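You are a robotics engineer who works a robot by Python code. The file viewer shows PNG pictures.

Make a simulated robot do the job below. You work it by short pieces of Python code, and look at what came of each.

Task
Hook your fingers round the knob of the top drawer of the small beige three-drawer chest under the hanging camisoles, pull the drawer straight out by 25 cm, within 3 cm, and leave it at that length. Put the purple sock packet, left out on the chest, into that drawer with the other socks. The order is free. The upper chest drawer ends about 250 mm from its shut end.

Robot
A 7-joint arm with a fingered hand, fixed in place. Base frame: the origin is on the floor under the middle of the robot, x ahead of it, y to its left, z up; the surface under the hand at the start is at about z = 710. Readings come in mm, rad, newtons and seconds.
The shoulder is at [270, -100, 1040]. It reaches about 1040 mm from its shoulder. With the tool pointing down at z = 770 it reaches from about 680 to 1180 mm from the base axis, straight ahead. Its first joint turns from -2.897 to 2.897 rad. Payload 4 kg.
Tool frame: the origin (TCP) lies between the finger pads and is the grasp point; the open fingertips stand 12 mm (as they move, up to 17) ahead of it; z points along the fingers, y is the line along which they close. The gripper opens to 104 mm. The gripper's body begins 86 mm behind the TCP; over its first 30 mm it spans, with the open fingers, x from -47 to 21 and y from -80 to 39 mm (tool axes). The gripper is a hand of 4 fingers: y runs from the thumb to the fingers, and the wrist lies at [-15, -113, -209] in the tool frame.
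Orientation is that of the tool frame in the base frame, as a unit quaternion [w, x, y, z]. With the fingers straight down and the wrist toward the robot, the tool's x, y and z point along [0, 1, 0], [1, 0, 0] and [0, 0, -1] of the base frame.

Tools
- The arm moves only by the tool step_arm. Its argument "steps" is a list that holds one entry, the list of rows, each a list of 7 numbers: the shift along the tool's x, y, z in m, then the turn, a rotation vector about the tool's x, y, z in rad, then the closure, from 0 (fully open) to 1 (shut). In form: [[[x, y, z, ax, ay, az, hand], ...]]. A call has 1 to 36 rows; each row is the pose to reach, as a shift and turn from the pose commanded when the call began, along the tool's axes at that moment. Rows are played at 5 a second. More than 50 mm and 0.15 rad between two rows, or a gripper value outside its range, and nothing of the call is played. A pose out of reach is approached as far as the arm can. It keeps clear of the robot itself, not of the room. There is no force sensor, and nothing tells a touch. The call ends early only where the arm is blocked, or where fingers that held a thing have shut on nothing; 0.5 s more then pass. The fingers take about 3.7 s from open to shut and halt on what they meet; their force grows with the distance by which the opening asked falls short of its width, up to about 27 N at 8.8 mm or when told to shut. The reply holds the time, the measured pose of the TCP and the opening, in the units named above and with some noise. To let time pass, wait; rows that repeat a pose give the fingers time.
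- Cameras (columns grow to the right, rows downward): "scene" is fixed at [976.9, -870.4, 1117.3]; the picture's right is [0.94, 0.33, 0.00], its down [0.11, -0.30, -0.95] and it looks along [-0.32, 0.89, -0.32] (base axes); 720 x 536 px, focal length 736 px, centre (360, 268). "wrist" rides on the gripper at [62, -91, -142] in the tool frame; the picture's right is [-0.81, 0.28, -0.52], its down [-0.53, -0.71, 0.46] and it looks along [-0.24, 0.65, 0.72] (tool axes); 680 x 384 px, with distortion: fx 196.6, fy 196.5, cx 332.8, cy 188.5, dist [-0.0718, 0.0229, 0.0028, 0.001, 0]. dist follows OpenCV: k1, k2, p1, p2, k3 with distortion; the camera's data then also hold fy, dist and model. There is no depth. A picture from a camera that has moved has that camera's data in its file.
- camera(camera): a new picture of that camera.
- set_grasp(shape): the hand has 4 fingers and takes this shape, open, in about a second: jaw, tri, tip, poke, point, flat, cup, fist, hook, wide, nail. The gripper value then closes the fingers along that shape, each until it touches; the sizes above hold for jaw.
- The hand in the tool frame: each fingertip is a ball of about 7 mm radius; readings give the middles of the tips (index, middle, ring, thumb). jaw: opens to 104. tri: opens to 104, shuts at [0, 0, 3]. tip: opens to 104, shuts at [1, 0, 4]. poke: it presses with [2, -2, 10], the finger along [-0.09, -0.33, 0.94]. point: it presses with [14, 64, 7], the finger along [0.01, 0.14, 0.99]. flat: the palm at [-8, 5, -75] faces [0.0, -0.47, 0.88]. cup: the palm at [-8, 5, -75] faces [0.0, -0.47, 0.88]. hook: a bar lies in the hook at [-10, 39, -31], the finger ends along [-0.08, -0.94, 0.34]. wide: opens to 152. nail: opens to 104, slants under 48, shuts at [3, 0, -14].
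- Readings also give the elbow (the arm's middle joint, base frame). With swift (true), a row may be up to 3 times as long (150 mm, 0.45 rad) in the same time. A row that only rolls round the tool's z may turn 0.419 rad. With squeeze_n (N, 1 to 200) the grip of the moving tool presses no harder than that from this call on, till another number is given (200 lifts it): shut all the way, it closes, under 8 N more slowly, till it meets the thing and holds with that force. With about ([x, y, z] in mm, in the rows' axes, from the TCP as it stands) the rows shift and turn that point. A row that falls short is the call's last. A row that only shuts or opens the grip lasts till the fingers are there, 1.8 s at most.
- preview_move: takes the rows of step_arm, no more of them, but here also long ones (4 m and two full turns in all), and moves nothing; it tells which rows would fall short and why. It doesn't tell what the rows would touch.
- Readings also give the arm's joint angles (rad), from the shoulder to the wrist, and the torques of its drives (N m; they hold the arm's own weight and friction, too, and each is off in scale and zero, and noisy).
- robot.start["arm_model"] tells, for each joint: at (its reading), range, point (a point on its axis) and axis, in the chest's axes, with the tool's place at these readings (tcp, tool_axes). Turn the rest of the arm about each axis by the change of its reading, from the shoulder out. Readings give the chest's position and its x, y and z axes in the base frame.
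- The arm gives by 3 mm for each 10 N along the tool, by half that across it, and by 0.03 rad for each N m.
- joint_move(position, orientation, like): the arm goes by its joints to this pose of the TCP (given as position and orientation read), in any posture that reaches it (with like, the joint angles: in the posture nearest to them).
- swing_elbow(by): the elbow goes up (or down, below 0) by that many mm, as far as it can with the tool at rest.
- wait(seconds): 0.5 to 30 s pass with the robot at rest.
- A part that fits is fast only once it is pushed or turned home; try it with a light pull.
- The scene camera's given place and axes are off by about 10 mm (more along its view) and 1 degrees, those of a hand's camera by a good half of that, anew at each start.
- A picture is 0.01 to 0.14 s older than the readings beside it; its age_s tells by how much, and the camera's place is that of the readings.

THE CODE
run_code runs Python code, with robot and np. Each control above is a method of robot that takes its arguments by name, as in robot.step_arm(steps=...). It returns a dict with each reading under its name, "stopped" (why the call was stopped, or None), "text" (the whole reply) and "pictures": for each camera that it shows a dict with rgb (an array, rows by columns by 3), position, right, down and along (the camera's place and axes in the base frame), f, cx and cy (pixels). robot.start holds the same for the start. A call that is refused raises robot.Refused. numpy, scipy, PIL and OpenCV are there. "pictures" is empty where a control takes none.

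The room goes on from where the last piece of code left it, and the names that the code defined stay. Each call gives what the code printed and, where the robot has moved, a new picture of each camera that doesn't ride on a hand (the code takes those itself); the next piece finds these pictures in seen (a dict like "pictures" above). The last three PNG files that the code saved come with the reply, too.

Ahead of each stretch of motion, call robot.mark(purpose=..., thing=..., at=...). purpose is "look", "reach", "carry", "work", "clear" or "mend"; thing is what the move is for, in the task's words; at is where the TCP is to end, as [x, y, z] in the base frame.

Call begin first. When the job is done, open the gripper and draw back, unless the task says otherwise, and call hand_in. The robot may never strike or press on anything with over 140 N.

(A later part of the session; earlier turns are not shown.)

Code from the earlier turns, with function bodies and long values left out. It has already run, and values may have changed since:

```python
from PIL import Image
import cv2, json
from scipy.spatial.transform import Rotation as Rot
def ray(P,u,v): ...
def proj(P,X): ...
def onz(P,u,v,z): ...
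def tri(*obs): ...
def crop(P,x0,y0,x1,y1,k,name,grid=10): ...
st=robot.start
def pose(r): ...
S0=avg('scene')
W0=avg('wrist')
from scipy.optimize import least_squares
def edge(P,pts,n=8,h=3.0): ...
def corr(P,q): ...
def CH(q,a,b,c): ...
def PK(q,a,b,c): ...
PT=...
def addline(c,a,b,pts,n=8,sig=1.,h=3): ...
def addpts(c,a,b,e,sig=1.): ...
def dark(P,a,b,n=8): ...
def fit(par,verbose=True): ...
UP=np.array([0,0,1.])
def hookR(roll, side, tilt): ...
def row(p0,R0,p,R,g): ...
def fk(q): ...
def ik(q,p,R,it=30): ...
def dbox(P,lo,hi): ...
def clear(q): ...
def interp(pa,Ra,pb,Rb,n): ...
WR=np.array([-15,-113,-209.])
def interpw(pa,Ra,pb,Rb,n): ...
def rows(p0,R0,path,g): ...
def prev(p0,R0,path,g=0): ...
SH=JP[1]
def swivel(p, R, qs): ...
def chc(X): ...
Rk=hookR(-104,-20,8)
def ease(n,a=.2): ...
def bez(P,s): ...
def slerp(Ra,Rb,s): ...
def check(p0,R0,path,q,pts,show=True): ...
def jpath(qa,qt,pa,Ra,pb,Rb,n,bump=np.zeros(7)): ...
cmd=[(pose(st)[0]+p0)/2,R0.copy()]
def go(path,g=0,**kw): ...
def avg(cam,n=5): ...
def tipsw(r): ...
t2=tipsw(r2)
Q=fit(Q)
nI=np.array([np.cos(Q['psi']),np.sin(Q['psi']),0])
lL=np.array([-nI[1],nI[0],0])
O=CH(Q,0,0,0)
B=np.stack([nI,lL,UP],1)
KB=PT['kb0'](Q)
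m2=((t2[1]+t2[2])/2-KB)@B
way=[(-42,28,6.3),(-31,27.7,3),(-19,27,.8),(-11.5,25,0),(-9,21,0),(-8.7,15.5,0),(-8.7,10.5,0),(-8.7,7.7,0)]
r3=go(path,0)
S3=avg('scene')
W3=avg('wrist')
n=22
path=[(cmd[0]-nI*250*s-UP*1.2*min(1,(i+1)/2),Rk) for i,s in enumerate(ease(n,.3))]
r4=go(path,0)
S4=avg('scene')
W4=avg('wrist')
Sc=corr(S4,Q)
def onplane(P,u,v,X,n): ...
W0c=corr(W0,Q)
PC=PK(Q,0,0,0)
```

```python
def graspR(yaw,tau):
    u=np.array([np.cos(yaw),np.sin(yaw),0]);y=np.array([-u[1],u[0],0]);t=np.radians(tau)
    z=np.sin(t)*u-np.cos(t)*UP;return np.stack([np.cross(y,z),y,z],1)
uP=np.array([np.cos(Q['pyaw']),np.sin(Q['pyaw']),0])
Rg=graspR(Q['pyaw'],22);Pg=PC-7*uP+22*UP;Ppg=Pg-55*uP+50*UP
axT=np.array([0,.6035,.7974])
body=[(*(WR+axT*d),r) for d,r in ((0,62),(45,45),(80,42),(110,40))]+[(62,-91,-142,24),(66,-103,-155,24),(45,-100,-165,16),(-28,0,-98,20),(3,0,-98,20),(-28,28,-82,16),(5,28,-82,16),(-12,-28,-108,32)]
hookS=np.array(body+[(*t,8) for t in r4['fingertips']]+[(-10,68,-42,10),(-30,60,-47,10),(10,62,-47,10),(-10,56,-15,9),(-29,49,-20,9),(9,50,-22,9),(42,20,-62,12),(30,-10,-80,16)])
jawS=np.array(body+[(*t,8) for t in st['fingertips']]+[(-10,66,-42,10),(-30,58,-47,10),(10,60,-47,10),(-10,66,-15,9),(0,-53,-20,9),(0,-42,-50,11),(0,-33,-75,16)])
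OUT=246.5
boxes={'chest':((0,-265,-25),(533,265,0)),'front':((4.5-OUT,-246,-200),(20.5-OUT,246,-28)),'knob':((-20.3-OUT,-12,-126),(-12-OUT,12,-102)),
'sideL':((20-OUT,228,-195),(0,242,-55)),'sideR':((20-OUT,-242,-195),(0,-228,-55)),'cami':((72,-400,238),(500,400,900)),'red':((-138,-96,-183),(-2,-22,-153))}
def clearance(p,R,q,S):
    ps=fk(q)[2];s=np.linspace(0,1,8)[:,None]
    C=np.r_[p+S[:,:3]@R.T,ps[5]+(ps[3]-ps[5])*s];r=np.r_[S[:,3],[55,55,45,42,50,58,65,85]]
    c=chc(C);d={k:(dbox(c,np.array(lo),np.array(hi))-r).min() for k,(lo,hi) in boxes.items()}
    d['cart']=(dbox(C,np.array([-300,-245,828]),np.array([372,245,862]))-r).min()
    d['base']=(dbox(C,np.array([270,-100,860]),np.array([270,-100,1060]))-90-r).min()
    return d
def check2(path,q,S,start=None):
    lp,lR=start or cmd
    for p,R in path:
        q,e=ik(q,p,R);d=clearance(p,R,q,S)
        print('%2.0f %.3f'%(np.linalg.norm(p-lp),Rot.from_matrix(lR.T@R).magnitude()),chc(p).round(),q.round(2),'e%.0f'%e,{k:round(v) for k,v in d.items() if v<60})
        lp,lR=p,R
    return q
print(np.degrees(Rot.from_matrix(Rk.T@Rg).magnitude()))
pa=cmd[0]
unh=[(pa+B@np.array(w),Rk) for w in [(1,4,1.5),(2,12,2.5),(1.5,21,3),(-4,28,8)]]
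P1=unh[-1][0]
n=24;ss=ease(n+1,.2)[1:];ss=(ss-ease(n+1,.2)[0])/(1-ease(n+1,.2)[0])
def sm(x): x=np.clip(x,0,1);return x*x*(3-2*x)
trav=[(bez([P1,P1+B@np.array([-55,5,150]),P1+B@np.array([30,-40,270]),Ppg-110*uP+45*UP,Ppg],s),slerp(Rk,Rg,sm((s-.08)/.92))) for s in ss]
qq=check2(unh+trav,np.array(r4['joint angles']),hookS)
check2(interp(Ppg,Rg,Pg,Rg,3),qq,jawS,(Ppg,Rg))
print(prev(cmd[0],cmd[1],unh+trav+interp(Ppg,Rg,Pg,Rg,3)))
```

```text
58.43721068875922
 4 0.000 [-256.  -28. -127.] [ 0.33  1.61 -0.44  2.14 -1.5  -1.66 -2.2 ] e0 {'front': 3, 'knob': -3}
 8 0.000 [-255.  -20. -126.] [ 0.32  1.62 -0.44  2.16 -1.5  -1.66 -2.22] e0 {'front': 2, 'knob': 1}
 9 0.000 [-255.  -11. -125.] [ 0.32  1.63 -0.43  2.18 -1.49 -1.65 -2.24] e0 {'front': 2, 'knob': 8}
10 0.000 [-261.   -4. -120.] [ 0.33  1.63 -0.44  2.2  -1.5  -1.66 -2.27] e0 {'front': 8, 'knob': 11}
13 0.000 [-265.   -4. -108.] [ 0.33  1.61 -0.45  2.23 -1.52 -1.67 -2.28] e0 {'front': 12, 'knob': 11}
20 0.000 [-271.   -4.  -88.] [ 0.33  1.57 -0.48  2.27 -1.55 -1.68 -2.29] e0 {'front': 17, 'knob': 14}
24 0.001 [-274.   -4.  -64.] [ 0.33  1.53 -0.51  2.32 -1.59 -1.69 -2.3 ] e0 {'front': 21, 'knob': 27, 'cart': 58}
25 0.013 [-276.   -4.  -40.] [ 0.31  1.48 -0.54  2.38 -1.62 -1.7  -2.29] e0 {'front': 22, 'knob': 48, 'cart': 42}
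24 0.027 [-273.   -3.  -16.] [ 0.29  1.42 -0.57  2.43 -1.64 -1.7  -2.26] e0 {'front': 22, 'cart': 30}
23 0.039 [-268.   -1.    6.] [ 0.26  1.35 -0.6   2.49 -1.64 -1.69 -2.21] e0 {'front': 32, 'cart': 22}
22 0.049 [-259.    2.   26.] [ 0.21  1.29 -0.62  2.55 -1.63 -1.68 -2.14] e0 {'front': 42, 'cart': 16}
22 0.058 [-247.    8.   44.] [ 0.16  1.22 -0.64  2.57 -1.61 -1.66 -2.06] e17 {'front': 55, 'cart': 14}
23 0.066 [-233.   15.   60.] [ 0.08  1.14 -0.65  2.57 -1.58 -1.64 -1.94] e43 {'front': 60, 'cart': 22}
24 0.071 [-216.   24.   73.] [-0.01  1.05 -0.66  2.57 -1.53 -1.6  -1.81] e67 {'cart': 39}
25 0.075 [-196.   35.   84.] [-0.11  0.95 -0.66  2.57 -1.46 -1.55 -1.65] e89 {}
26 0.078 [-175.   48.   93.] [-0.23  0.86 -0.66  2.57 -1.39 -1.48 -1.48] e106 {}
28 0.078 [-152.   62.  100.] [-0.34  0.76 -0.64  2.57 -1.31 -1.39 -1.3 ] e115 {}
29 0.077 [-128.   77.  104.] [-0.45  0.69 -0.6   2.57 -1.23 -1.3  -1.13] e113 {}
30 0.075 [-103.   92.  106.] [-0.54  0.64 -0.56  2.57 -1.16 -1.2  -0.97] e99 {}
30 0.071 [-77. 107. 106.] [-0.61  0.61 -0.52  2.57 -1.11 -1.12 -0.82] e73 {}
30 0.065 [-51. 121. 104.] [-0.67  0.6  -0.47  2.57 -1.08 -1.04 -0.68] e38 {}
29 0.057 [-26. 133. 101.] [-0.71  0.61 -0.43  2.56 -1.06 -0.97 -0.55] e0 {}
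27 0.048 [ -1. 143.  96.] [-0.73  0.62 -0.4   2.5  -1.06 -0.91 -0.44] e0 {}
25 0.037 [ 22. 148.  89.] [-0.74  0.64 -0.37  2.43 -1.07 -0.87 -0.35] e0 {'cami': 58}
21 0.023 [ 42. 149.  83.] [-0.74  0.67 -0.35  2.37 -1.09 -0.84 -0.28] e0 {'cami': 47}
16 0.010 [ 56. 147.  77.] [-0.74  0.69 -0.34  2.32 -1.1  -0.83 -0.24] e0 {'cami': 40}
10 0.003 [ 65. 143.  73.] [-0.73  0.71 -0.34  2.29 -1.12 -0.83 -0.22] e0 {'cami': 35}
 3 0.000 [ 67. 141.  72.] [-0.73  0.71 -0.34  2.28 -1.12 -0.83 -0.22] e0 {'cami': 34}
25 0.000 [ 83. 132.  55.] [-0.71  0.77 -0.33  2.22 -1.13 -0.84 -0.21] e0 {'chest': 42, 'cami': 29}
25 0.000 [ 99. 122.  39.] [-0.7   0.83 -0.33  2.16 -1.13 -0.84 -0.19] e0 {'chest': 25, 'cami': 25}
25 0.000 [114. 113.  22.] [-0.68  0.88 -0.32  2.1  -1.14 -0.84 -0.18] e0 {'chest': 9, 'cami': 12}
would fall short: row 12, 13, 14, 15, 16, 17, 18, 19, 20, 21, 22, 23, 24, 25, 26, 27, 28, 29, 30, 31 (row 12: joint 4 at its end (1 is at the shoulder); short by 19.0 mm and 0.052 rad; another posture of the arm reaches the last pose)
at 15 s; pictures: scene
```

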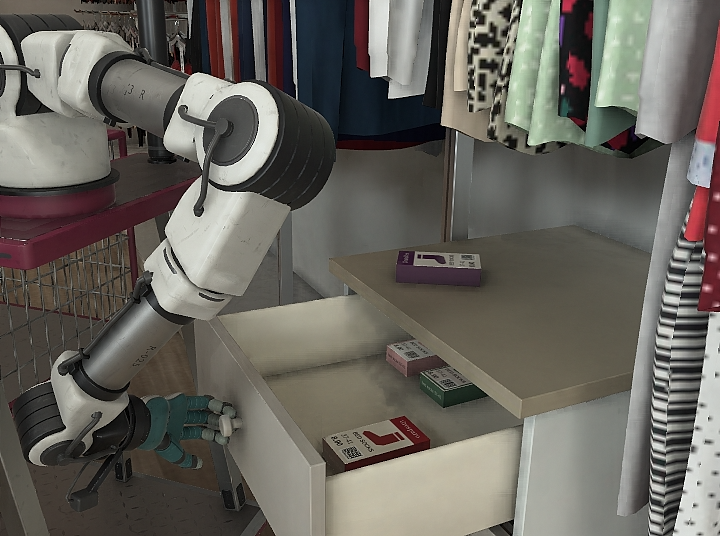

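```python
TAU=25
Rg=graspR(Q['pyaw'],TAU);Pg=PC-7*uP+21.5*UP;Ppg=Pg-50*uP+48*UP
def mk(x):
    c=x[:9].reshape(3,3);rb=x[9:12]/300
    out=[]
    for s in ss:
        w=sm((s-.03)/.97)
        out.append((bez([P1,P1+B@c[0],P1+B@c[1],Ppg+B@c[2],Ppg],s),Rot.from_rotvec(rb*4*w*(1-w)).as_matrix()@slerp(Rk,Rg,w)))
    return out
def cost(x):
    pth=mk(x);r=[]
    P=np.array([unh[-2][0],P1]+[p for p,R in pth])
    r+=list(np.diff(P[1:],axis=0).ravel()*.08)+list(np.diff(P,2,axis=0).ravel()*.2)+list(x[9:]*.03)
    for i,(p,R) in enumerate(pth):
        C=p+hookS[:,:3]@R.T;c=chc(C);need=min(32,11+6*i)
        for k in ('front','knob','chest','cami'):
            r.append(max(0,need-(dbox(c,*map(np.array,boxes[k]))-hookS[:,3]).min()))
        r.append(max(0,45-(dbox(C,np.array([-300,-245,828]),np.array([372,245,862]))-hookS[:,3]).min()))
        r.append(max(0,338-np.linalg.norm(p+R@WR-SH)))
    return np.array(r)
so=least_squares(cost,np.array([-55,-10,150,60,-100,230,-90,-80,30,0,0,0.]),diff_step=None,max_nfev=60)
print(so.x.round())
trav=mk(so.x)
qq=check2(unh+trav,np.array(r4['joint angles']),hookS)
check2(interp(Ppg,Rg,Pg,Rg,3),qq,jawS,(Ppg,Rg))
print(prev(cmd[0],cmd[1],unh+trav+interp(Ppg,Rg,Pg,Rg,3)))
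```

```text
[ -98.   20.  136.   63.   -1.  175. -119.  -63.  -36.   45.   37.   69.]
 4 0.000 [-256.  -28. -127.] [ 0.33  1.61 -0.44  2.14 -1.5  -1.66 -2.2 ] e0 {'front': 3, 'knob': -3}
 8 0.000 [-255.  -20. -126.] [ 0.32  1.62 -0.44  2.16 -1.5  -1.66 -2.22] e0 {'front': 2, 'knob': 1}
 9 0.000 [-255.  -11. -125.] [ 0.32  1.63 -0.43  2.18 -1.49 -1.65 -2.24] e0 {'front': 2, 'knob': 8}
10 0.000 [-261.   -4. -120.] [ 0.33  1.63 -0.44  2.2  -1.5  -1.66 -2.27] e0 {'front': 8, 'knob': 11}
14 0.000 [-269.   -3. -109.] [ 0.33  1.61 -0.46  2.23 -1.53 -1.67 -2.29] e0 {'front': 15, 'knob': 14}
19 0.003 [-278.   -0.  -92.] [ 0.34  1.59 -0.49  2.27 -1.56 -1.68 -2.3 ] e0 {'front': 25, 'knob': 22}
21 0.018 [-285.    2.  -73.] [ 0.34  1.56 -0.52  2.31 -1.6  -1.69 -2.3 ] e0 {'front': 32, 'knob': 33, 'cart': 59}
19 0.036 [-288.    4.  -54.] [ 0.32  1.52 -0.56  2.34 -1.65 -1.69 -2.27] e0 {'front': 35, 'knob': 48, 'cart': 54}
17 0.051 [-286.    6.  -37.] [ 0.29  1.48 -0.58  2.37 -1.69 -1.69 -2.22] e0 {'front': 35, 'cart': 47}
16 0.061 [-280.    8.  -22.] [ 0.25  1.43 -0.61  2.4  -1.72 -1.69 -2.14] e0 {'front': 32, 'cart': 45}
17 0.068 [-270.   10.   -8.] [ 0.2   1.38 -0.62  2.41 -1.74 -1.68 -2.04] e0 {'front': 32, 'cart': 47}
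18 0.072 [-256.   13.    3.] [ 0.14  1.33 -0.64  2.43 -1.75 -1.67 -1.93] e0 {'front': 32, 'cart': 53}
19 0.073 [-240.   17.   12.] [ 0.07  1.28 -0.64  2.44 -1.74 -1.66 -1.81] e0 {'front': 34}
21 0.073 [-221.   21.   20.] [-0.    1.23 -0.65  2.45 -1.72 -1.65 -1.68] e0 {'front': 41}
22 0.072 [-200.   26.   27.] [-0.08  1.19 -0.65  2.46 -1.69 -1.63 -1.54] e0 {'front': 40}
24 0.071 [-178.   32.   32.] [-0.16  1.14 -0.64  2.47 -1.64 -1.61 -1.4 ] e0 {'front': 48}
25 0.071 [-154.   39.   36.] [-0.24  1.09 -0.63  2.48 -1.59 -1.58 -1.26] e0 {'front': 59}
26 0.072 [-130.   48.   40.] [-0.32  1.04 -0.62  2.48 -1.52 -1.53 -1.12] e0 {}
27 0.073 [-105.   57.   43.] [-0.4   0.99 -0.61  2.48 -1.44 -1.48 -0.98] e0 {}
27 0.073 [-79.  66.  46.] [-0.49  0.94 -0.59  2.48 -1.36 -1.41 -0.85] e0 {}
28 0.072 [-54.  77.  48.] [-0.57  0.9  -0.57  2.46 -1.28 -1.33 -0.72] e0 {}
28 0.067 [-28.  88.  51.] [-0.64  0.86 -0.55  2.45 -1.2  -1.25 -0.61] e0 {'chest': 59}
28 0.060 [ -4. 100.  54.] [-0.71  0.83 -0.53  2.42 -1.14 -1.17 -0.5 ] e0 {'chest': 57}
27 0.047 [ 20. 112.  58.] [-0.77  0.8  -0.52  2.39 -1.09 -1.08 -0.41] e0 {}
24 0.030 [ 42. 123.  62.] [-0.81  0.78 -0.5   2.35 -1.06 -1.02 -0.33] e0 {}
19 0.014 [ 58. 132.  66.] [-0.84  0.77 -0.49  2.32 -1.05 -0.97 -0.28] e0 {'cami': 50}
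12 0.004 [ 68. 137.  68.] [-0.85  0.77 -0.48  2.3  -1.05 -0.95 -0.26] e0 {'cami': 41}
 4 0.000 [ 72. 139.  70.] [-0.86  0.76 -0.48  2.29 -1.05 -0.94 -0.25] e0 {'cami': 37}
23 0.000 [ 86. 130.  54.] [-0.84  0.82 -0.47  2.24 -1.05 -0.95 -0.24] e0 {'chest': 40, 'cami': 35}
23 0.000 [100. 121.  38.] [-0.82  0.87 -0.46  2.18 -1.05 -0.95 -0.23] e0 {'chest': 24, 'cami': 32}
23 0.000 [114. 113.  22.] [-0.8   0.92 -0.45  2.12 -1.05 -0.95 -0.21] e0 {'chest': 8, 'cami': 21}
every row is in reach
at 15 s; pictures: scene
```

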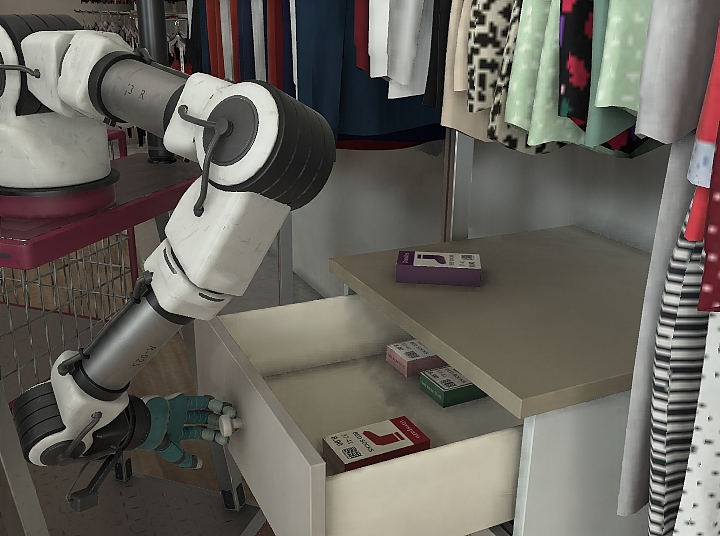

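```python
def overlay(P,r,S,name,box,k=3):
    C=corr(P,Q);p,R=pose(r);X=p+S[:,:3]@R.T;uv=proj(C,X);d=(X-C['position'])@C['along']
    x0,y0,x1,y1=box
    a=np.array(Image.fromarray(P['rgb']).crop(box).resize(((x1-x0)*k,(y1-y0)*k),Image.BICUBIC))
    for (u,v),dd,rr in zip(uv,d,S[:,3]): cv2.circle(a,(int((u-x0+.5)*k),int((v-y0+.5)*k)),int(rr*C['f']/dd*k),(255,255,0),1)
    Image.fromarray(a).save(name)
robot.mark(purpose='clear',thing='knob of the top drawer',at=[float(x) for x in unh[-1][0]])
r5=go(unh,0)
S5=avg('scene');W5=avg('wrist')
overlay(S5,r5,hookS,'a.png',(0,250,340,536),4)
crop(W5,280,140,420,270,7,'b.png')
```

```text
time: 16.1
position: [545.9, -140.0, 590.6]
orientation: [0.596, -0.303, 0.742, 0.053]
grip_width: 39.9
shape: hook
fingertips: [[8.7, 32.5, -15.3], [-10.7, 36.4, -10.6], [-28.5, 30.9, -15.4], [49.5, 47.7, -41.7]]
joint angles: [0.328, 1.616, -0.438, 2.211, -1.506, -1.655, -2.271]
joint torques: [0.64, -22.04, -3.84, 4.6, -0.7, -0.8, 0.23]
elbow: [664.6, -251.9, 980.3]
joints allow a turn about the tool's z of: [4.538, -2.094]
chest position: [271.3, -2.3, 1039.0]
chest axes: [[1.0, 0.0, -0.0017], [0.0, 1.0, 0.0014], [0.0017, -0.0014, 1.0]]
stopped None err(n,l,z) [ 1.472 -2.65   1.019] [-0.001 -0.002  0.003]
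at 16 s; pictures: scene, a.png, b.png
```

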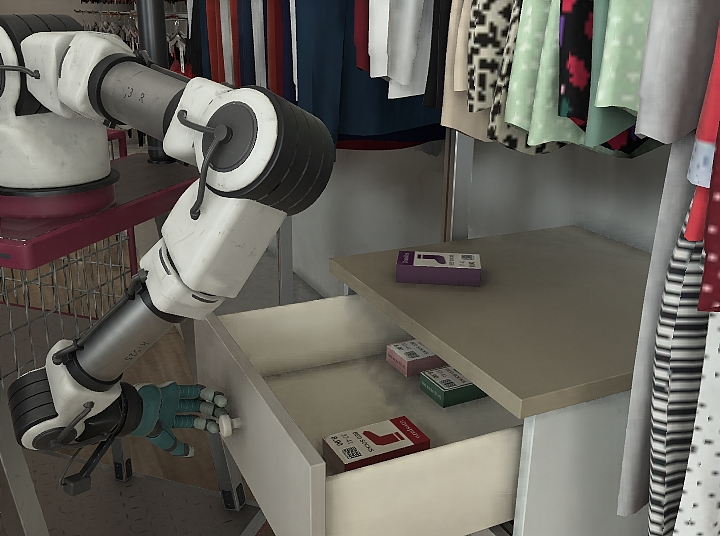

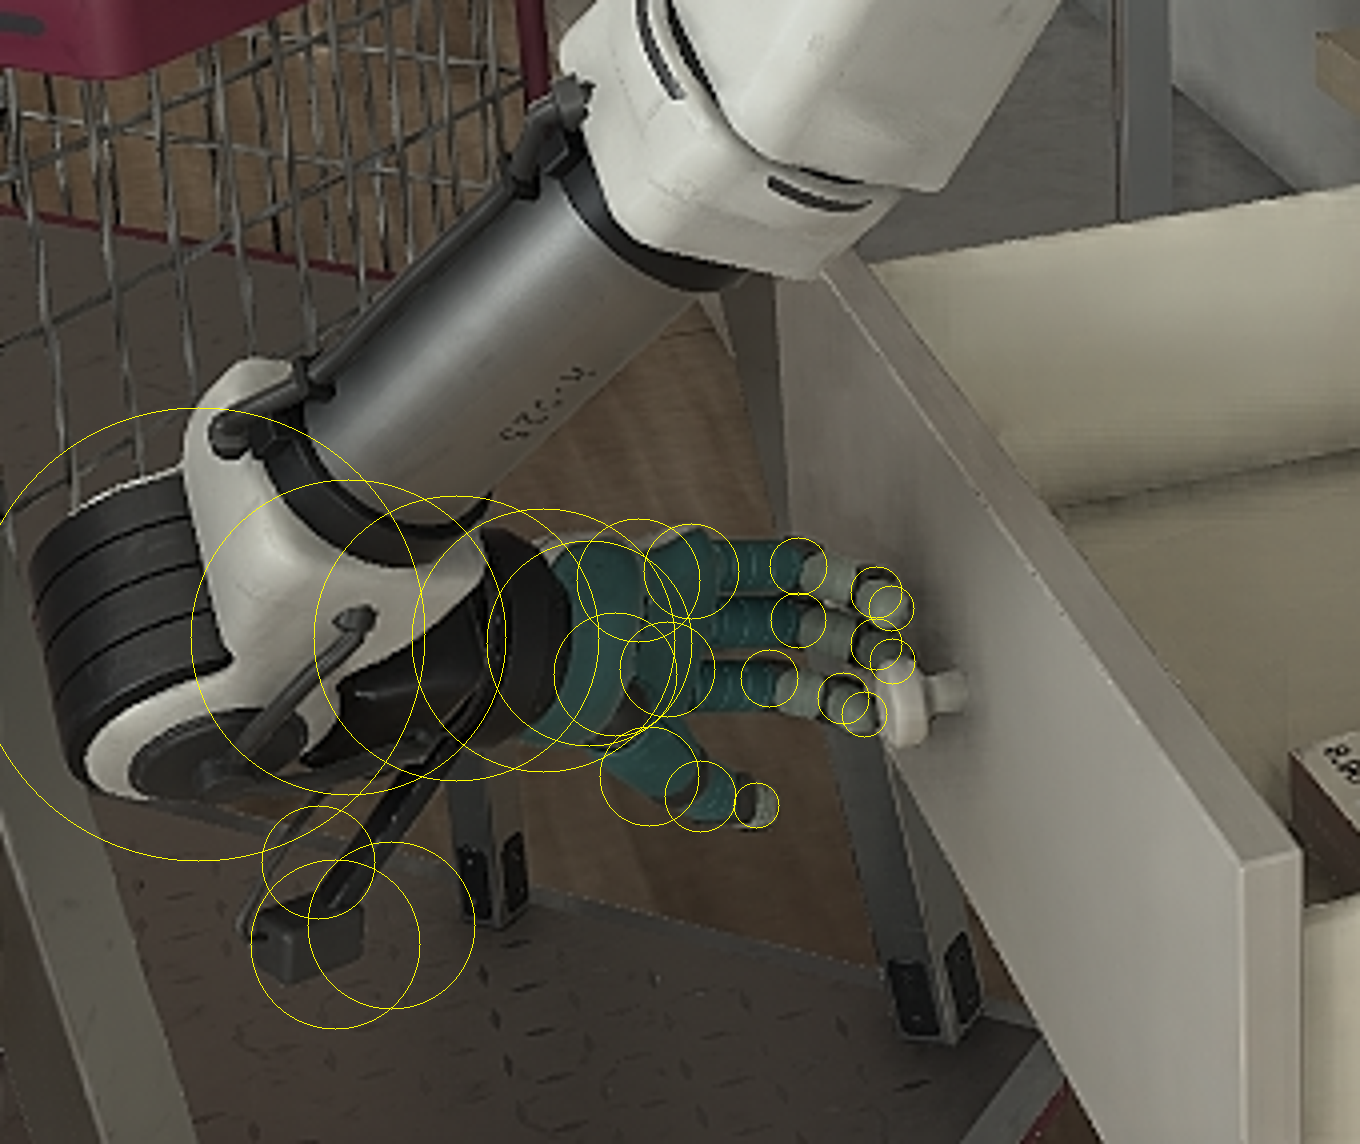

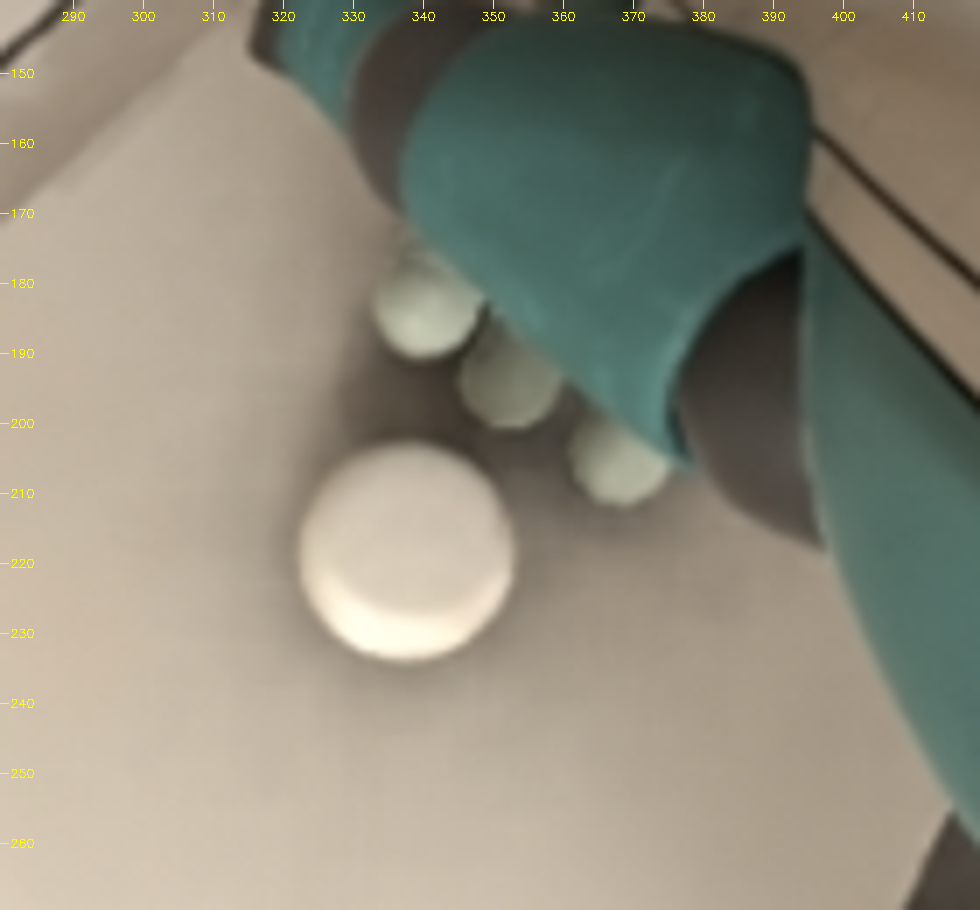

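```python
print(prev(cmd[0],cmd[1],trav))
robot.mark(purpose='reach',thing='purple sock packet',at=[float(x) for x in Pg])
r6=go(trav,0)
if r6['stopped'] is None:
    r6=robot.set_grasp(shape='jaw');print(r6['text'])
S6=avg('scene');W6=avg('wrist')
crop(S6,240,0,560,330,3,'a.png',20)
crop(W6,0,0,680,384,2,'b.png',40)
print(proj(corr(W6,Q),np.array([PT[k](Q) for k in ('FL','FR','BR','BL','FRb','FLb')])))
```

```text
every row is in reach
time: 21.8
position: [675.7, 197.5, 779.0]
orientation: [0.216, -0.114, 0.969, 0.027]
grip_width: 39.9
shape: hook
fingertips: [[8.7, 32.5, -15.3], [-10.7, 36.4, -10.6], [-28.5, 30.9, -15.4], [49.5, 47.7, -41.7]]
joint angles: [-0.85, 0.752, -0.471, 2.306, -1.045, -0.934, -0.26]
joint torques: [1.23, -21.54, -3.22, -2.03, 0.31, -0.94, 0.21]
elbow: [494.2, 126.5, 1325.0]
joints allow a turn about the tool's z of: [6.283, -1.396]
chest position: [272.5, 0.4, 1038.7]
chest axes: [[1.0, 0.0, -0.0017], [0.0, 1.0, 0.0], [0.0017, 0.0, 1.0]]
stopped None err(n,l,z) [-0.496  0.941 -0.375] [ 0.004 -0.002  0.   ]
time: 22.7
position: [675.7, 197.5, 779.0]
orientation: [0.216, -0.115, 0.969, 0.027]
grip_width: 95.9
shape: jaw
fingertips: [[6.2, 55.5, 2.9], [-10.1, 55.6, 3.8], [-27.0, 57.8, 0.4], [6.7, -54.8, 2.9]]
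joint angles: [-0.85, 0.752, -0.471, 2.306, -1.045, -0.934, -0.26]
joint torques: [0.78, -22.54, -3.17, -2.32, 0.4, -0.76, 0.22]
elbow: [494.2, 126.5, 1325.0]
chest position: [272.5, 0.4, 1038.7]
chest axes: [[1.0, 0.0, -0.0017], [0.0, 1.0, 0.0], [0.0017, 0.0, 1.0]]
[[305.797 195.156]
 [277.857 251.777]
 [345.869 302.906]
 [357.032 252.749]
 [258.116 251.608]
 [287.452 199.249]]
at 23 s; pictures: scene, a.png, b.png
```

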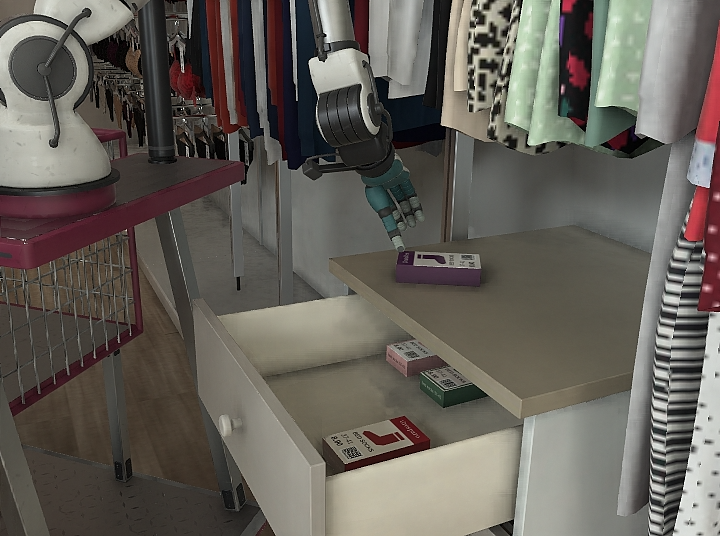

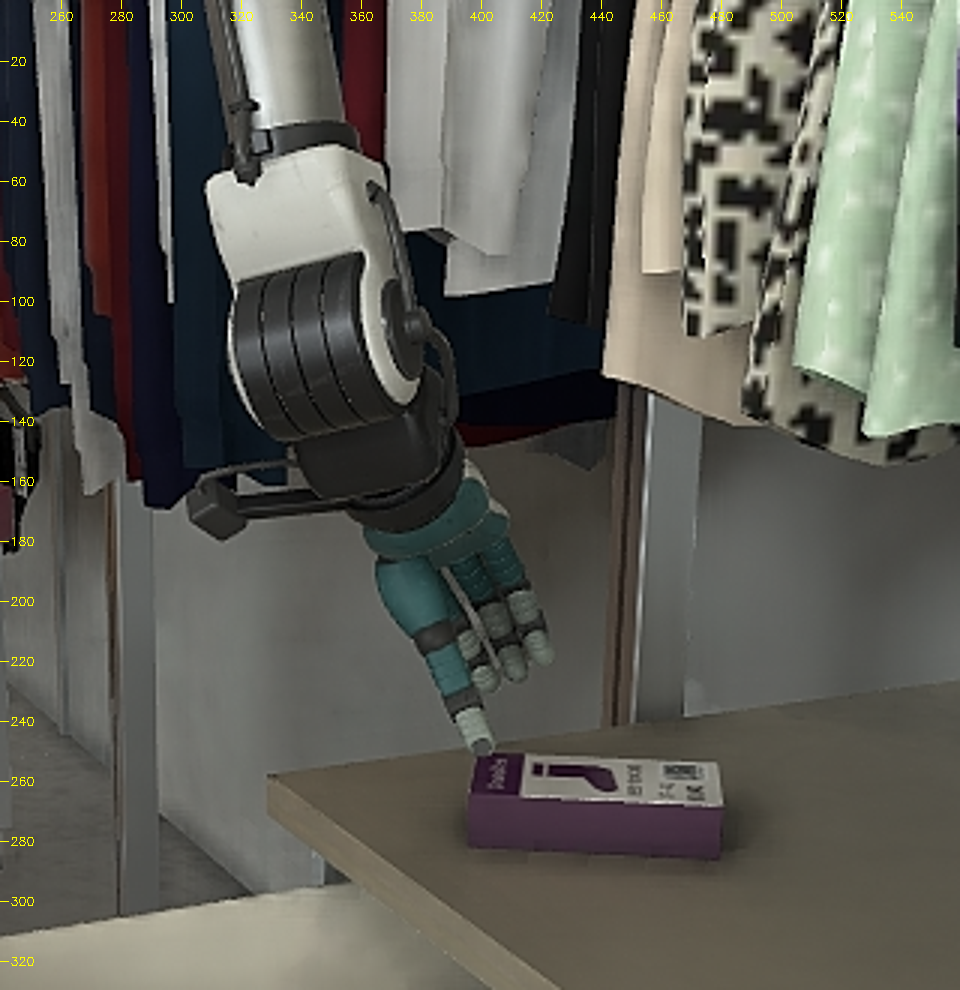

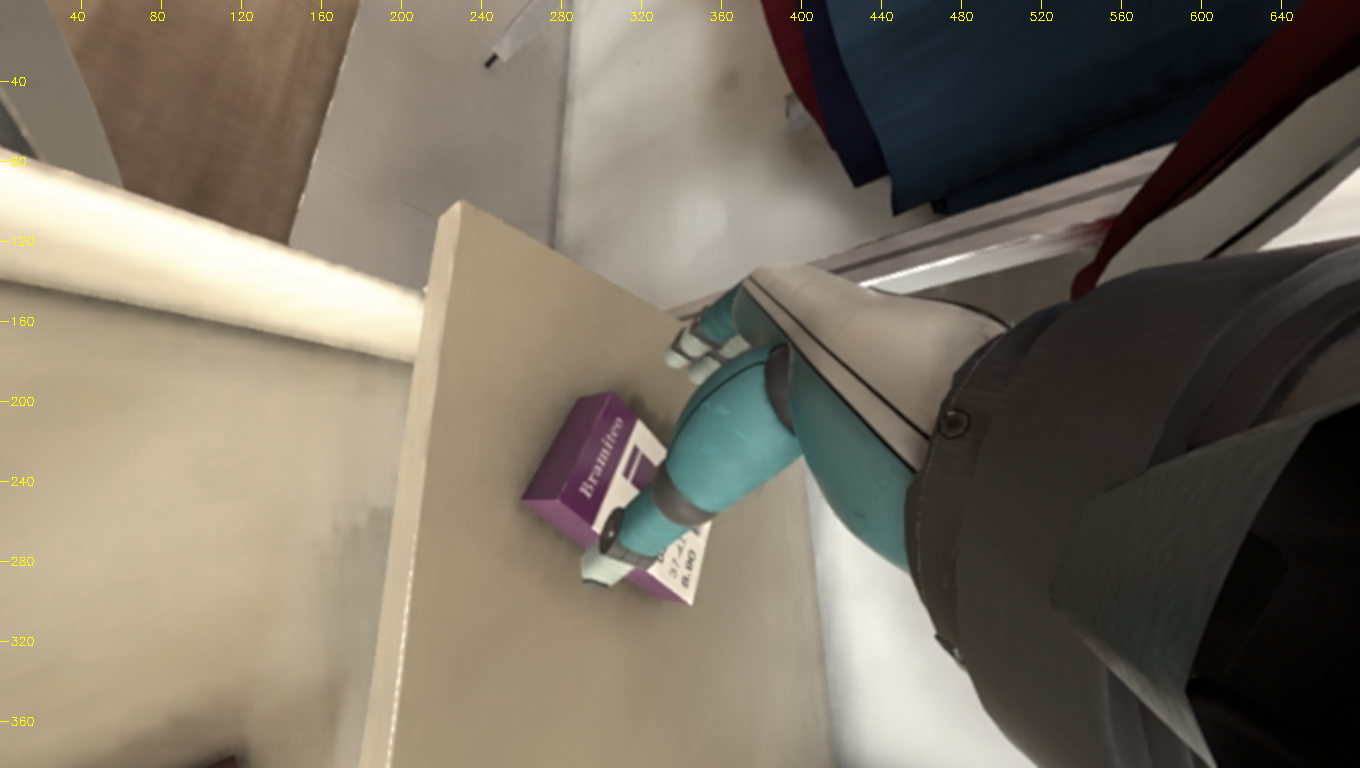

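```python
robot.mark(purpose='reach',thing='purple sock packet',at=[float(x) for x in Pg])
path=[(bez([Ppg,Pg-12*uP+28*UP,Pg],s),Rg) for s in ease(7,.4)]
r7=go(path,0)
print(chc(tipsw(r7)))
if r7['stopped'] is None and np.linalg.norm(pose(r7)[0]-Pg)<4:
    r8=go([(Pg,Rg)],1,squeeze_n=14)
    print(chc(tipsw(r8)))
S8=avg('scene');W8=avg('wrist')
crop(S8,370,170,510,310,7,'a.png')
crop(W8,220,120,440,330,5,'b.png',20)
```

```text
time: 24.6
position: [724.4, 209.4, 732.2]
orientation: [0.215, -0.115, 0.969, 0.028]
grip_width: 101.5
shape: jaw
fingertips: [[5.6, 58.6, 3.3], [-10.5, 59.4, 4.5], [-27.0, 60.2, 0.0], [-0.9, -59.3, 0.7]]
joint angles: [-0.794, 0.904, -0.445, 2.135, -1.047, -0.949, -0.225]
joint torques: [1.29, -25.41, -3.77, -1.98, 0.42, -0.9, 0.17]
elbow: [533.8, 143.7, 1270.5]
joints allow a turn about the tool's z of: [6.283, -2.443]
chest position: [272.5, 0.5, 1038.6]
chest axes: [[1.0, 0.0, -0.0018], [0.0, 1.0, -0.0001], [0.0018, 0.0001, 1.0]]
stopped None err(n,l,z) [-0.256  1.078  0.825] [0.005 0.    0.003]
[[141.336 165.634  17.247]
 [154.614 158.417  22.981]
 [166.13  152.249  34.049]
 [ 83.887  62.54   21.787]]
time: 26.6
position: [724.5, 209.2, 732.7]
orientation: [0.216, -0.114, 0.969, 0.027]
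grip_width: 63.9
shape: jaw
fingertips: [[6.4, 37.0, 3.8], [-11.4, 38.5, 3.7], [-25.9, 37.0, 0.3], [0.7, -39.6, 2.2]]
joint angles: [-0.794, 0.904, -0.445, 2.136, -1.047, -0.949, -0.227]
joint torques: [0.72, -24.88, -3.22, -2.12, 0.38, -0.88, 0.24]
elbow: [528.4, 138.3, 1274.8]
joints allow a turn about the tool's z of: [6.283, -2.443]
chest position: [272.5, 0.5, 1038.6]
chest axes: [[1.0, 0.0, -0.0018], [0.0, 1.0, -0.0001], [0.0018, 0.0001, 1.0]]
stopped None err(n,l,z) [-0.327  0.866  1.325] [ 0.004 -0.002  0.   ]
[[129.644 147.214  16.779]
 [144.105 140.054  24.44 ]
 [153.253 132.633  33.676]
 [ 93.325  79.61   20.415]]
at 27 s; pictures: scene, a.png, b.png
```

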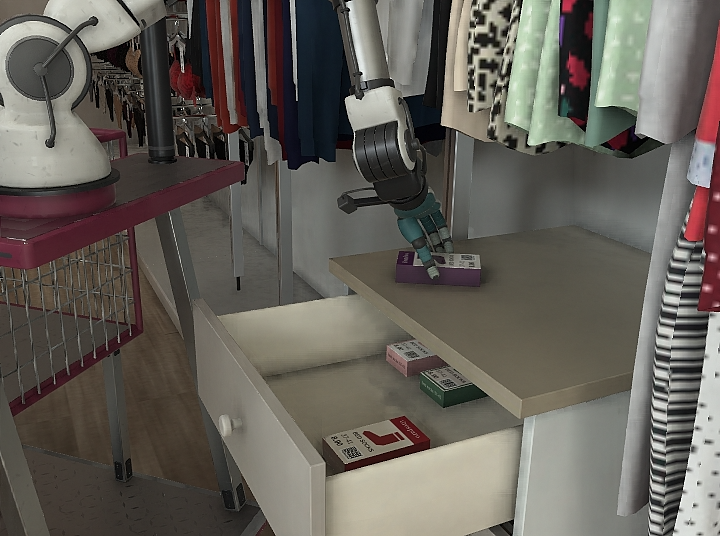

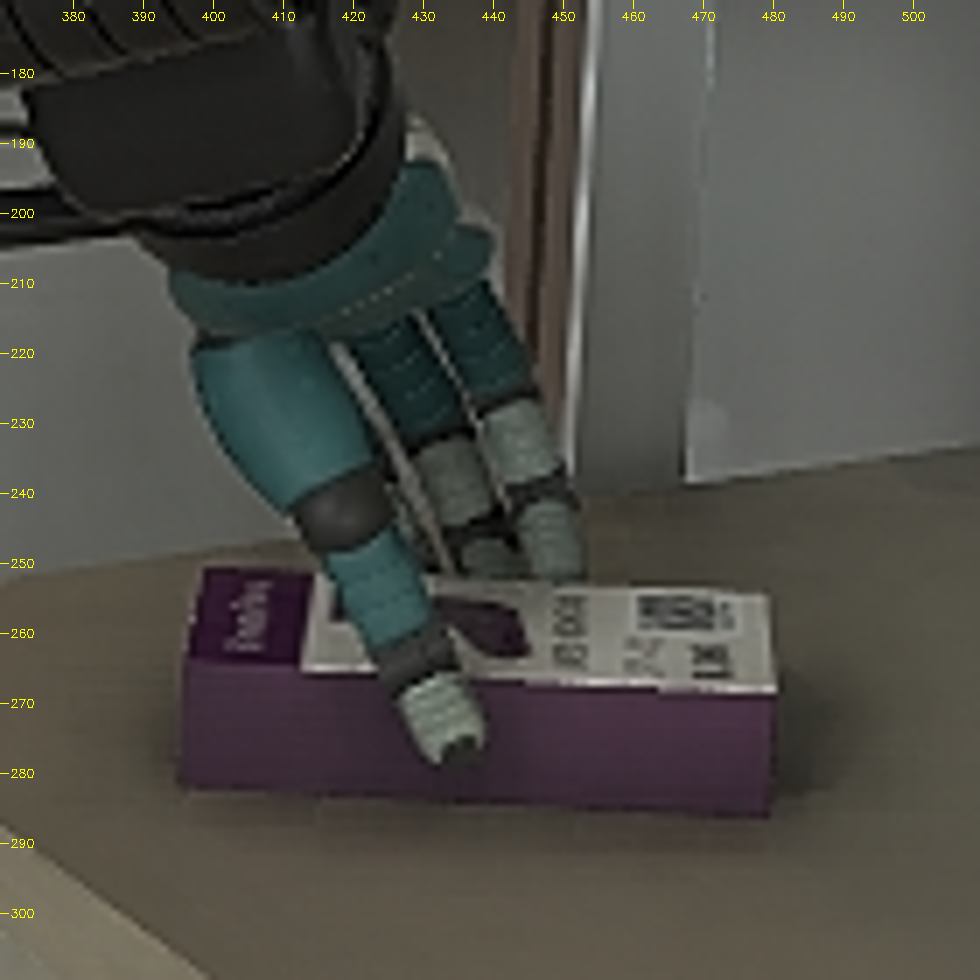

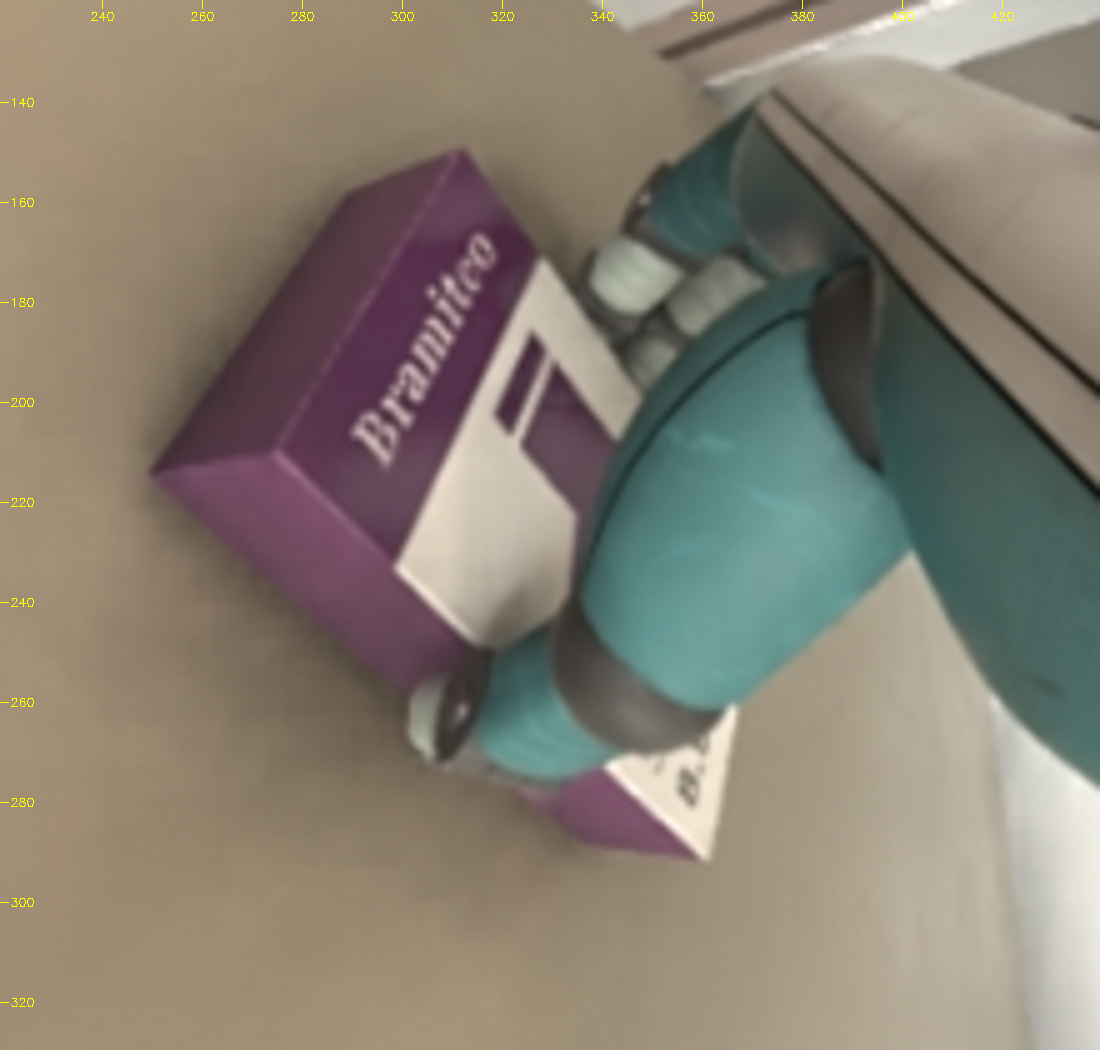

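```python
def planeof(P,e):
    C=corr(P,Q);ds=np.array([ray(C,*x)[1] for x in e])
    d2=np.stack([ds@lL,ds[:,2]],1);d2/=np.linalg.norm(d2,axis=1)[:,None]
    print(np.degrees(np.arctan2(d2[:,1],d2[:,0])).round(2))
    d=np.median(d2,0);nn=np.array([-d[1],d[0]]);return nn,nn@chc(C['position'])[1:]
a=planeof(W6,edge(W6,[(5,139.5),(100,157),(203,180.5)],4,3));b=planeof(S6,[(266,376.5),(320,365.5),(384,353)])
print('floor edge b,z',np.linalg.solve([a[0],b[0]],[a[1],b[1]]))
print('red corner',chc(tri((corr(S6,Q),404,415.5),(corr(W6,Q),117,377.5))[0]))
ZF=-183
Rp=graspR(Q['psi'],TAU);Pp=O+B@np.array([-54,60,ZF+22.5])
p8,R8=pose(r8)
pkS=np.array([(*(R8.T@(PK(Q,a_,b_,c_)-p8)),0.) for a_ in (-1,0,1) for b_ in (-1,1) for c_ in (0,1)])
holdS=np.r_[jawS,pkS]
Pab=Pp+B@np.array([-8,0,28])
ctrl=[Pg,Pg+B@np.array([-15,0,75]),O+B@np.array([-70,75,115]),O+B@np.array([-150,58,85]),O+B@np.array([-112,60,-45]),Pab]
tt=np.linspace(0,1,400);cv=np.array([bez(ctrl,t) for t in tt]);al=np.r_[0,np.cumsum(np.linalg.norm(np.diff(cv,axis=0),axis=1))];al/=al[-1]
carry=[(bez(ctrl,np.interp(s,al,tt)),slerp(Rg,Rp,sm((s-.06)/.55))) for s in ease(24,.22)]
check2(carry+[(Pp,Rp)],np.array(r8['joint angles']),holdS)
print(prev(cmd[0],cmd[1],carry+[(Pp,Rp)],1))
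crop(S6,240,320,500,480,5,'a.png')
```

```text
[-73.03 -73.03 -73.02 -73.02 -73.03 -73.02 -73.06 -73.06]
[-28.89 -28.88 -28.92]
floor edge b,z [ 229.269 -182.096]
red corner [  -6.553  -13.807 -156.564]
 3 0.000 [113. 113.  25.] [-0.79  0.91 -0.44  2.13 -1.06 -0.94 -0.22] e0 {'chest': 2, 'cami': 21}
 9 0.000 [110. 112.  33.] [-0.79  0.88 -0.45  2.14 -1.07 -0.94 -0.21] e0 {'chest': 10, 'cami': 23}
15 0.000 [102. 111.  45.] [-0.79  0.85 -0.46  2.17 -1.09 -0.94 -0.21] e0 {'chest': 22, 'cami': 27}
19 0.010 [ 88. 108.  58.] [-0.79  0.81 -0.48  2.21 -1.12 -0.95 -0.22] e0 {'chest': 34, 'cami': 30}
21 0.032 [ 70. 105.  68.] [-0.77  0.78 -0.49  2.25 -1.17 -0.97 -0.24] e0 {'chest': 45, 'cami': 39}
22 0.050 [ 51. 101.  76.] [-0.75  0.76 -0.51  2.28 -1.24 -1.   -0.27] e0 {'chest': 53, 'cami': 49}
22 0.063 [30. 97. 81.] [-0.73  0.75 -0.53  2.31 -1.32 -1.04 -0.31] e0 {'chest': 58, 'cami': 60}
22 0.071 [ 9. 92. 84.] [-0.7   0.74 -0.55  2.33 -1.4  -1.08 -0.36] e0 {}
22 0.074 [-12.  87.  84.] [-0.67  0.74 -0.57  2.34 -1.48 -1.11 -0.42] e0 {}
22 0.073 [-33.  83.  81.] [-0.64  0.75 -0.59  2.35 -1.56 -1.14 -0.48] e0 {'chest': 58}
22 0.066 [-53.  78.  76.] [-0.61  0.77 -0.6   2.36 -1.62 -1.17 -0.55] e0 {'chest': 52}
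22 0.055 [-71.  73.  66.] [-0.58  0.81 -0.61  2.37 -1.67 -1.19 -0.63] e0 {'chest': 42}
21 0.039 [-87.  69.  51.] [-0.54  0.85 -0.61  2.37 -1.68 -1.2  -0.7 ] e0 {'chest': 31}
21 0.018 [-97.  66.  33.] [-0.51  0.9  -0.59  2.36 -1.67 -1.21 -0.76] e0 {'chest': 26}
22 0.001 [-103.   64.   12.] [-0.49  0.96 -0.57  2.35 -1.64 -1.21 -0.81] e0 {'chest': 30}
22 0.000 [-104.   62.   -9.] [-0.47  1.02 -0.55  2.33 -1.61 -1.21 -0.85] e0 {'chest': 31}
22 0.000 [-101.   61.  -31.] [-0.46  1.07 -0.52  2.3  -1.57 -1.21 -0.87] e0 {'chest': 28, 'cami': 52}
22 0.000 [-96.  60. -52.] [-0.45  1.12 -0.5   2.26 -1.54 -1.21 -0.88] e0 {'chest': 31, 'front': 56, 'cami': 45}
22 0.000 [-90.  60. -72.] [-0.45  1.17 -0.48  2.22 -1.51 -1.2  -0.89] e0 {'chest': 43, 'front': 37, 'cami': 39}
21 0.000 [-82.  60. -92.] [-0.44  1.21 -0.46  2.18 -1.49 -1.2  -0.89] e0 {'front': 23, 'cami': 34, 'red': 55}
19 0.000 [ -75.   60. -109.] [-0.44  1.25 -0.44  2.14 -1.47 -1.19 -0.88] e0 {'front': 17, 'cami': 30, 'red': 40}
15 0.000 [ -68.   60. -122.] [-0.44  1.27 -0.43  2.1  -1.46 -1.18 -0.87] e0 {'front': 14, 'cami': 27, 'red': 29}
 9 0.000 [ -64.   60. -130.] [-0.44  1.29 -0.42  2.08 -1.45 -1.18 -0.86] e0 {'chest': 59, 'front': 15, 'cami': 26, 'red': 23}
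 3 0.000 [ -62.   60. -132.] [-0.44  1.3  -0.42  2.07 -1.45 -1.18 -0.86] e0 {'chest': 58, 'front': 16, 'cami': 25, 'red': 21}
29 0.000 [ -54.   60. -160.] [-0.44  1.36 -0.39  2.01 -1.42 -1.17 -0.85] e0 {'chest': 54, 'front': 23, 'cami': 22, 'red': 15}
every row is in reach
at 27 s; pictures: scene, a.png
```

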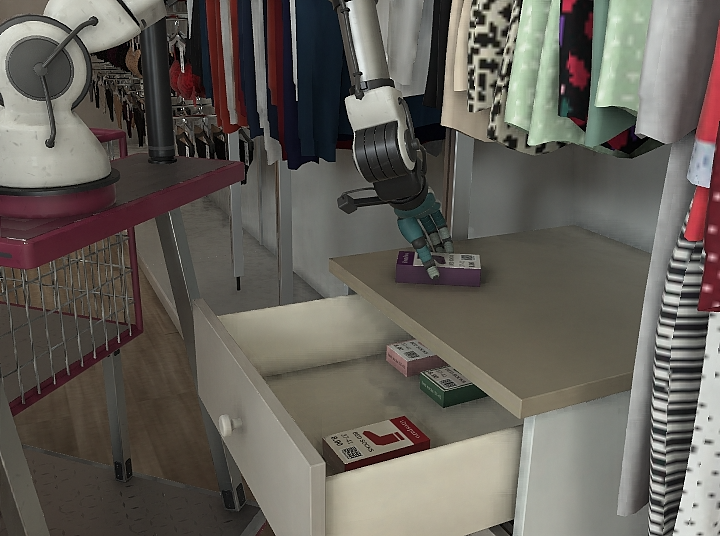

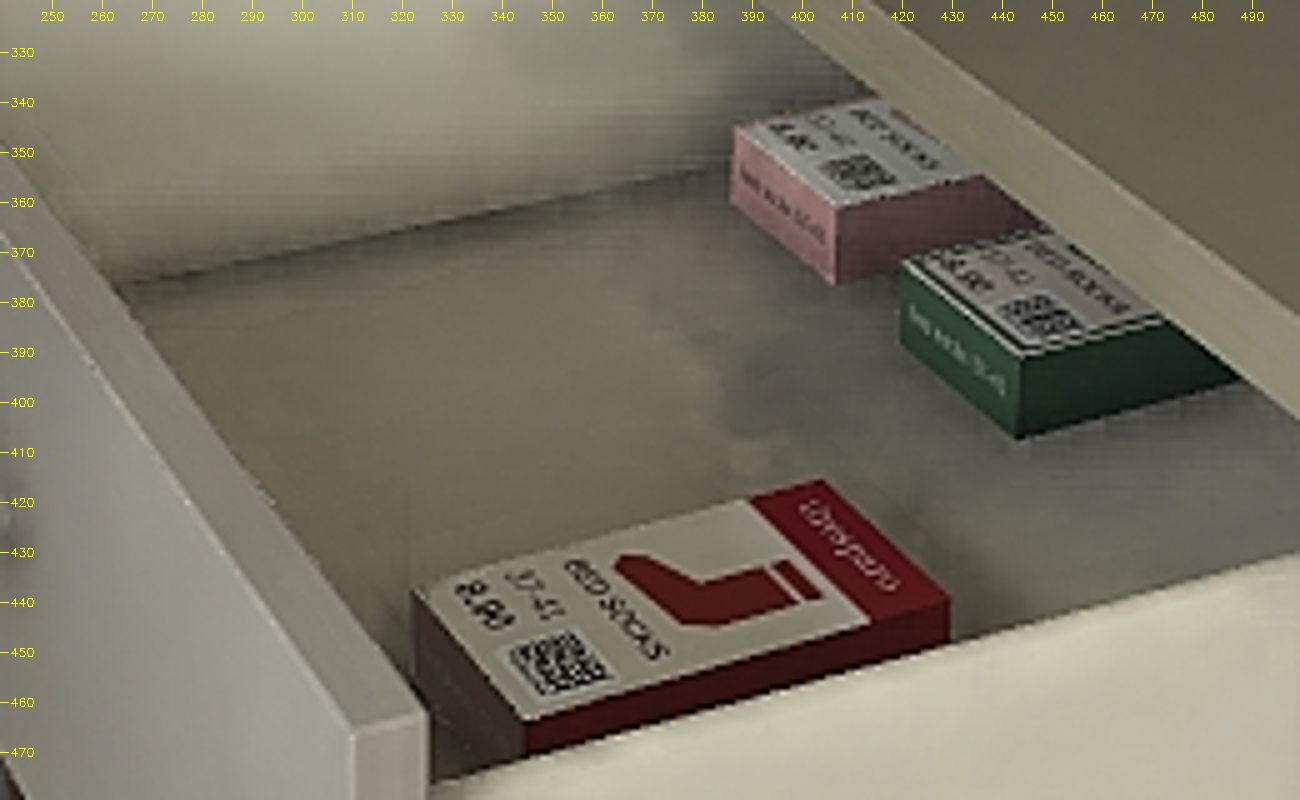

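```python
ZF=-182.5
Pp=O+B@np.array([-50,68,ZF+22.0])
ctrl=[Pg,Pg+B@np.array([-15,0,78]),O+B@np.array([-70,80,115]),O+B@np.array([-165,66,95]),O+B@np.array([-92,68,-50]),Pp]
cv=np.array([bez(ctrl,t) for t in tt]);al=np.r_[0,np.cumsum(np.linalg.norm(np.diff(cv,axis=0),axis=1))];al/=al[-1]
carry=[(bez(ctrl,np.interp(s,al,tt)),slerp(Rg,Rp,sm((s-.06)/.52))) for s in ease(27,.25)]
q=np.array(r8['joint angles']);mins={}
for i,(p,R) in enumerate(carry):
    q,e=ik(q,p,R)
    if i>=3:
        for k,v in clearance(p,R,q,holdS).items(): mins[k]=min(mins.get(k,999),round(v))
pv=prev(cmd[0],cmd[1],carry,1);print(mins,pv)
if min(mins.values())>=16 and pv.startswith('every'):
    robot.mark(purpose='carry',thing='purple sock packet, into the top drawer',at=[float(x) for x in Pp])
    r9=go(carry,1)
    S9=avg('scene');W9=avg('wrist')
    crop(S9,240,250,460,470,5,'a.png')
    crop(W9,120,60,480,384,3,'b.png',20)
    crop(W9,220,120,440,330,5,'c.png',20)
```

```text
{'chest': 22, 'front': 16, 'knob': 78, 'sideL': 84, 'sideR': 142, 'cami': 19, 'red': 23, 'cart': 167, 'base': 204} every row is in reach
time: 32.3
position: [640.8, 60.7, 552.2]
orientation: [0.201, -0.373, 0.902, 0.084]
grip_width: 63.0
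shape: jaw
fingertips: [[6.4, 37.0, 3.8], [-11.4, 38.5, 3.7], [-26.4, 36.1, -0.1], [0.1, -39.7, 3.4]]
joint angles: [-0.456, 1.346, -0.393, 2.03, -1.405, -1.169, -0.859]
joint torques: [1.1, -24.22, -3.35, 1.09, 0.05, -0.21, 0.24]
elbow: [657.9, 71.8, 1099.2]
joints allow a turn about the tool's z of: [6.283, -2.269]
chest position: [272.5, -0.0, 1038.7]
chest axes: [[1.0, 0.0, -0.0018], [0.0, 1.0, 0.0004], [0.0018, -0.0004, 1.0]]
stopped None err(n,l,z) [-0.422 -0.181  2.825] [ 0.003 -0.001 -0.002]
at 32 s; pictures: scene, a.png, b.png, c.png
```

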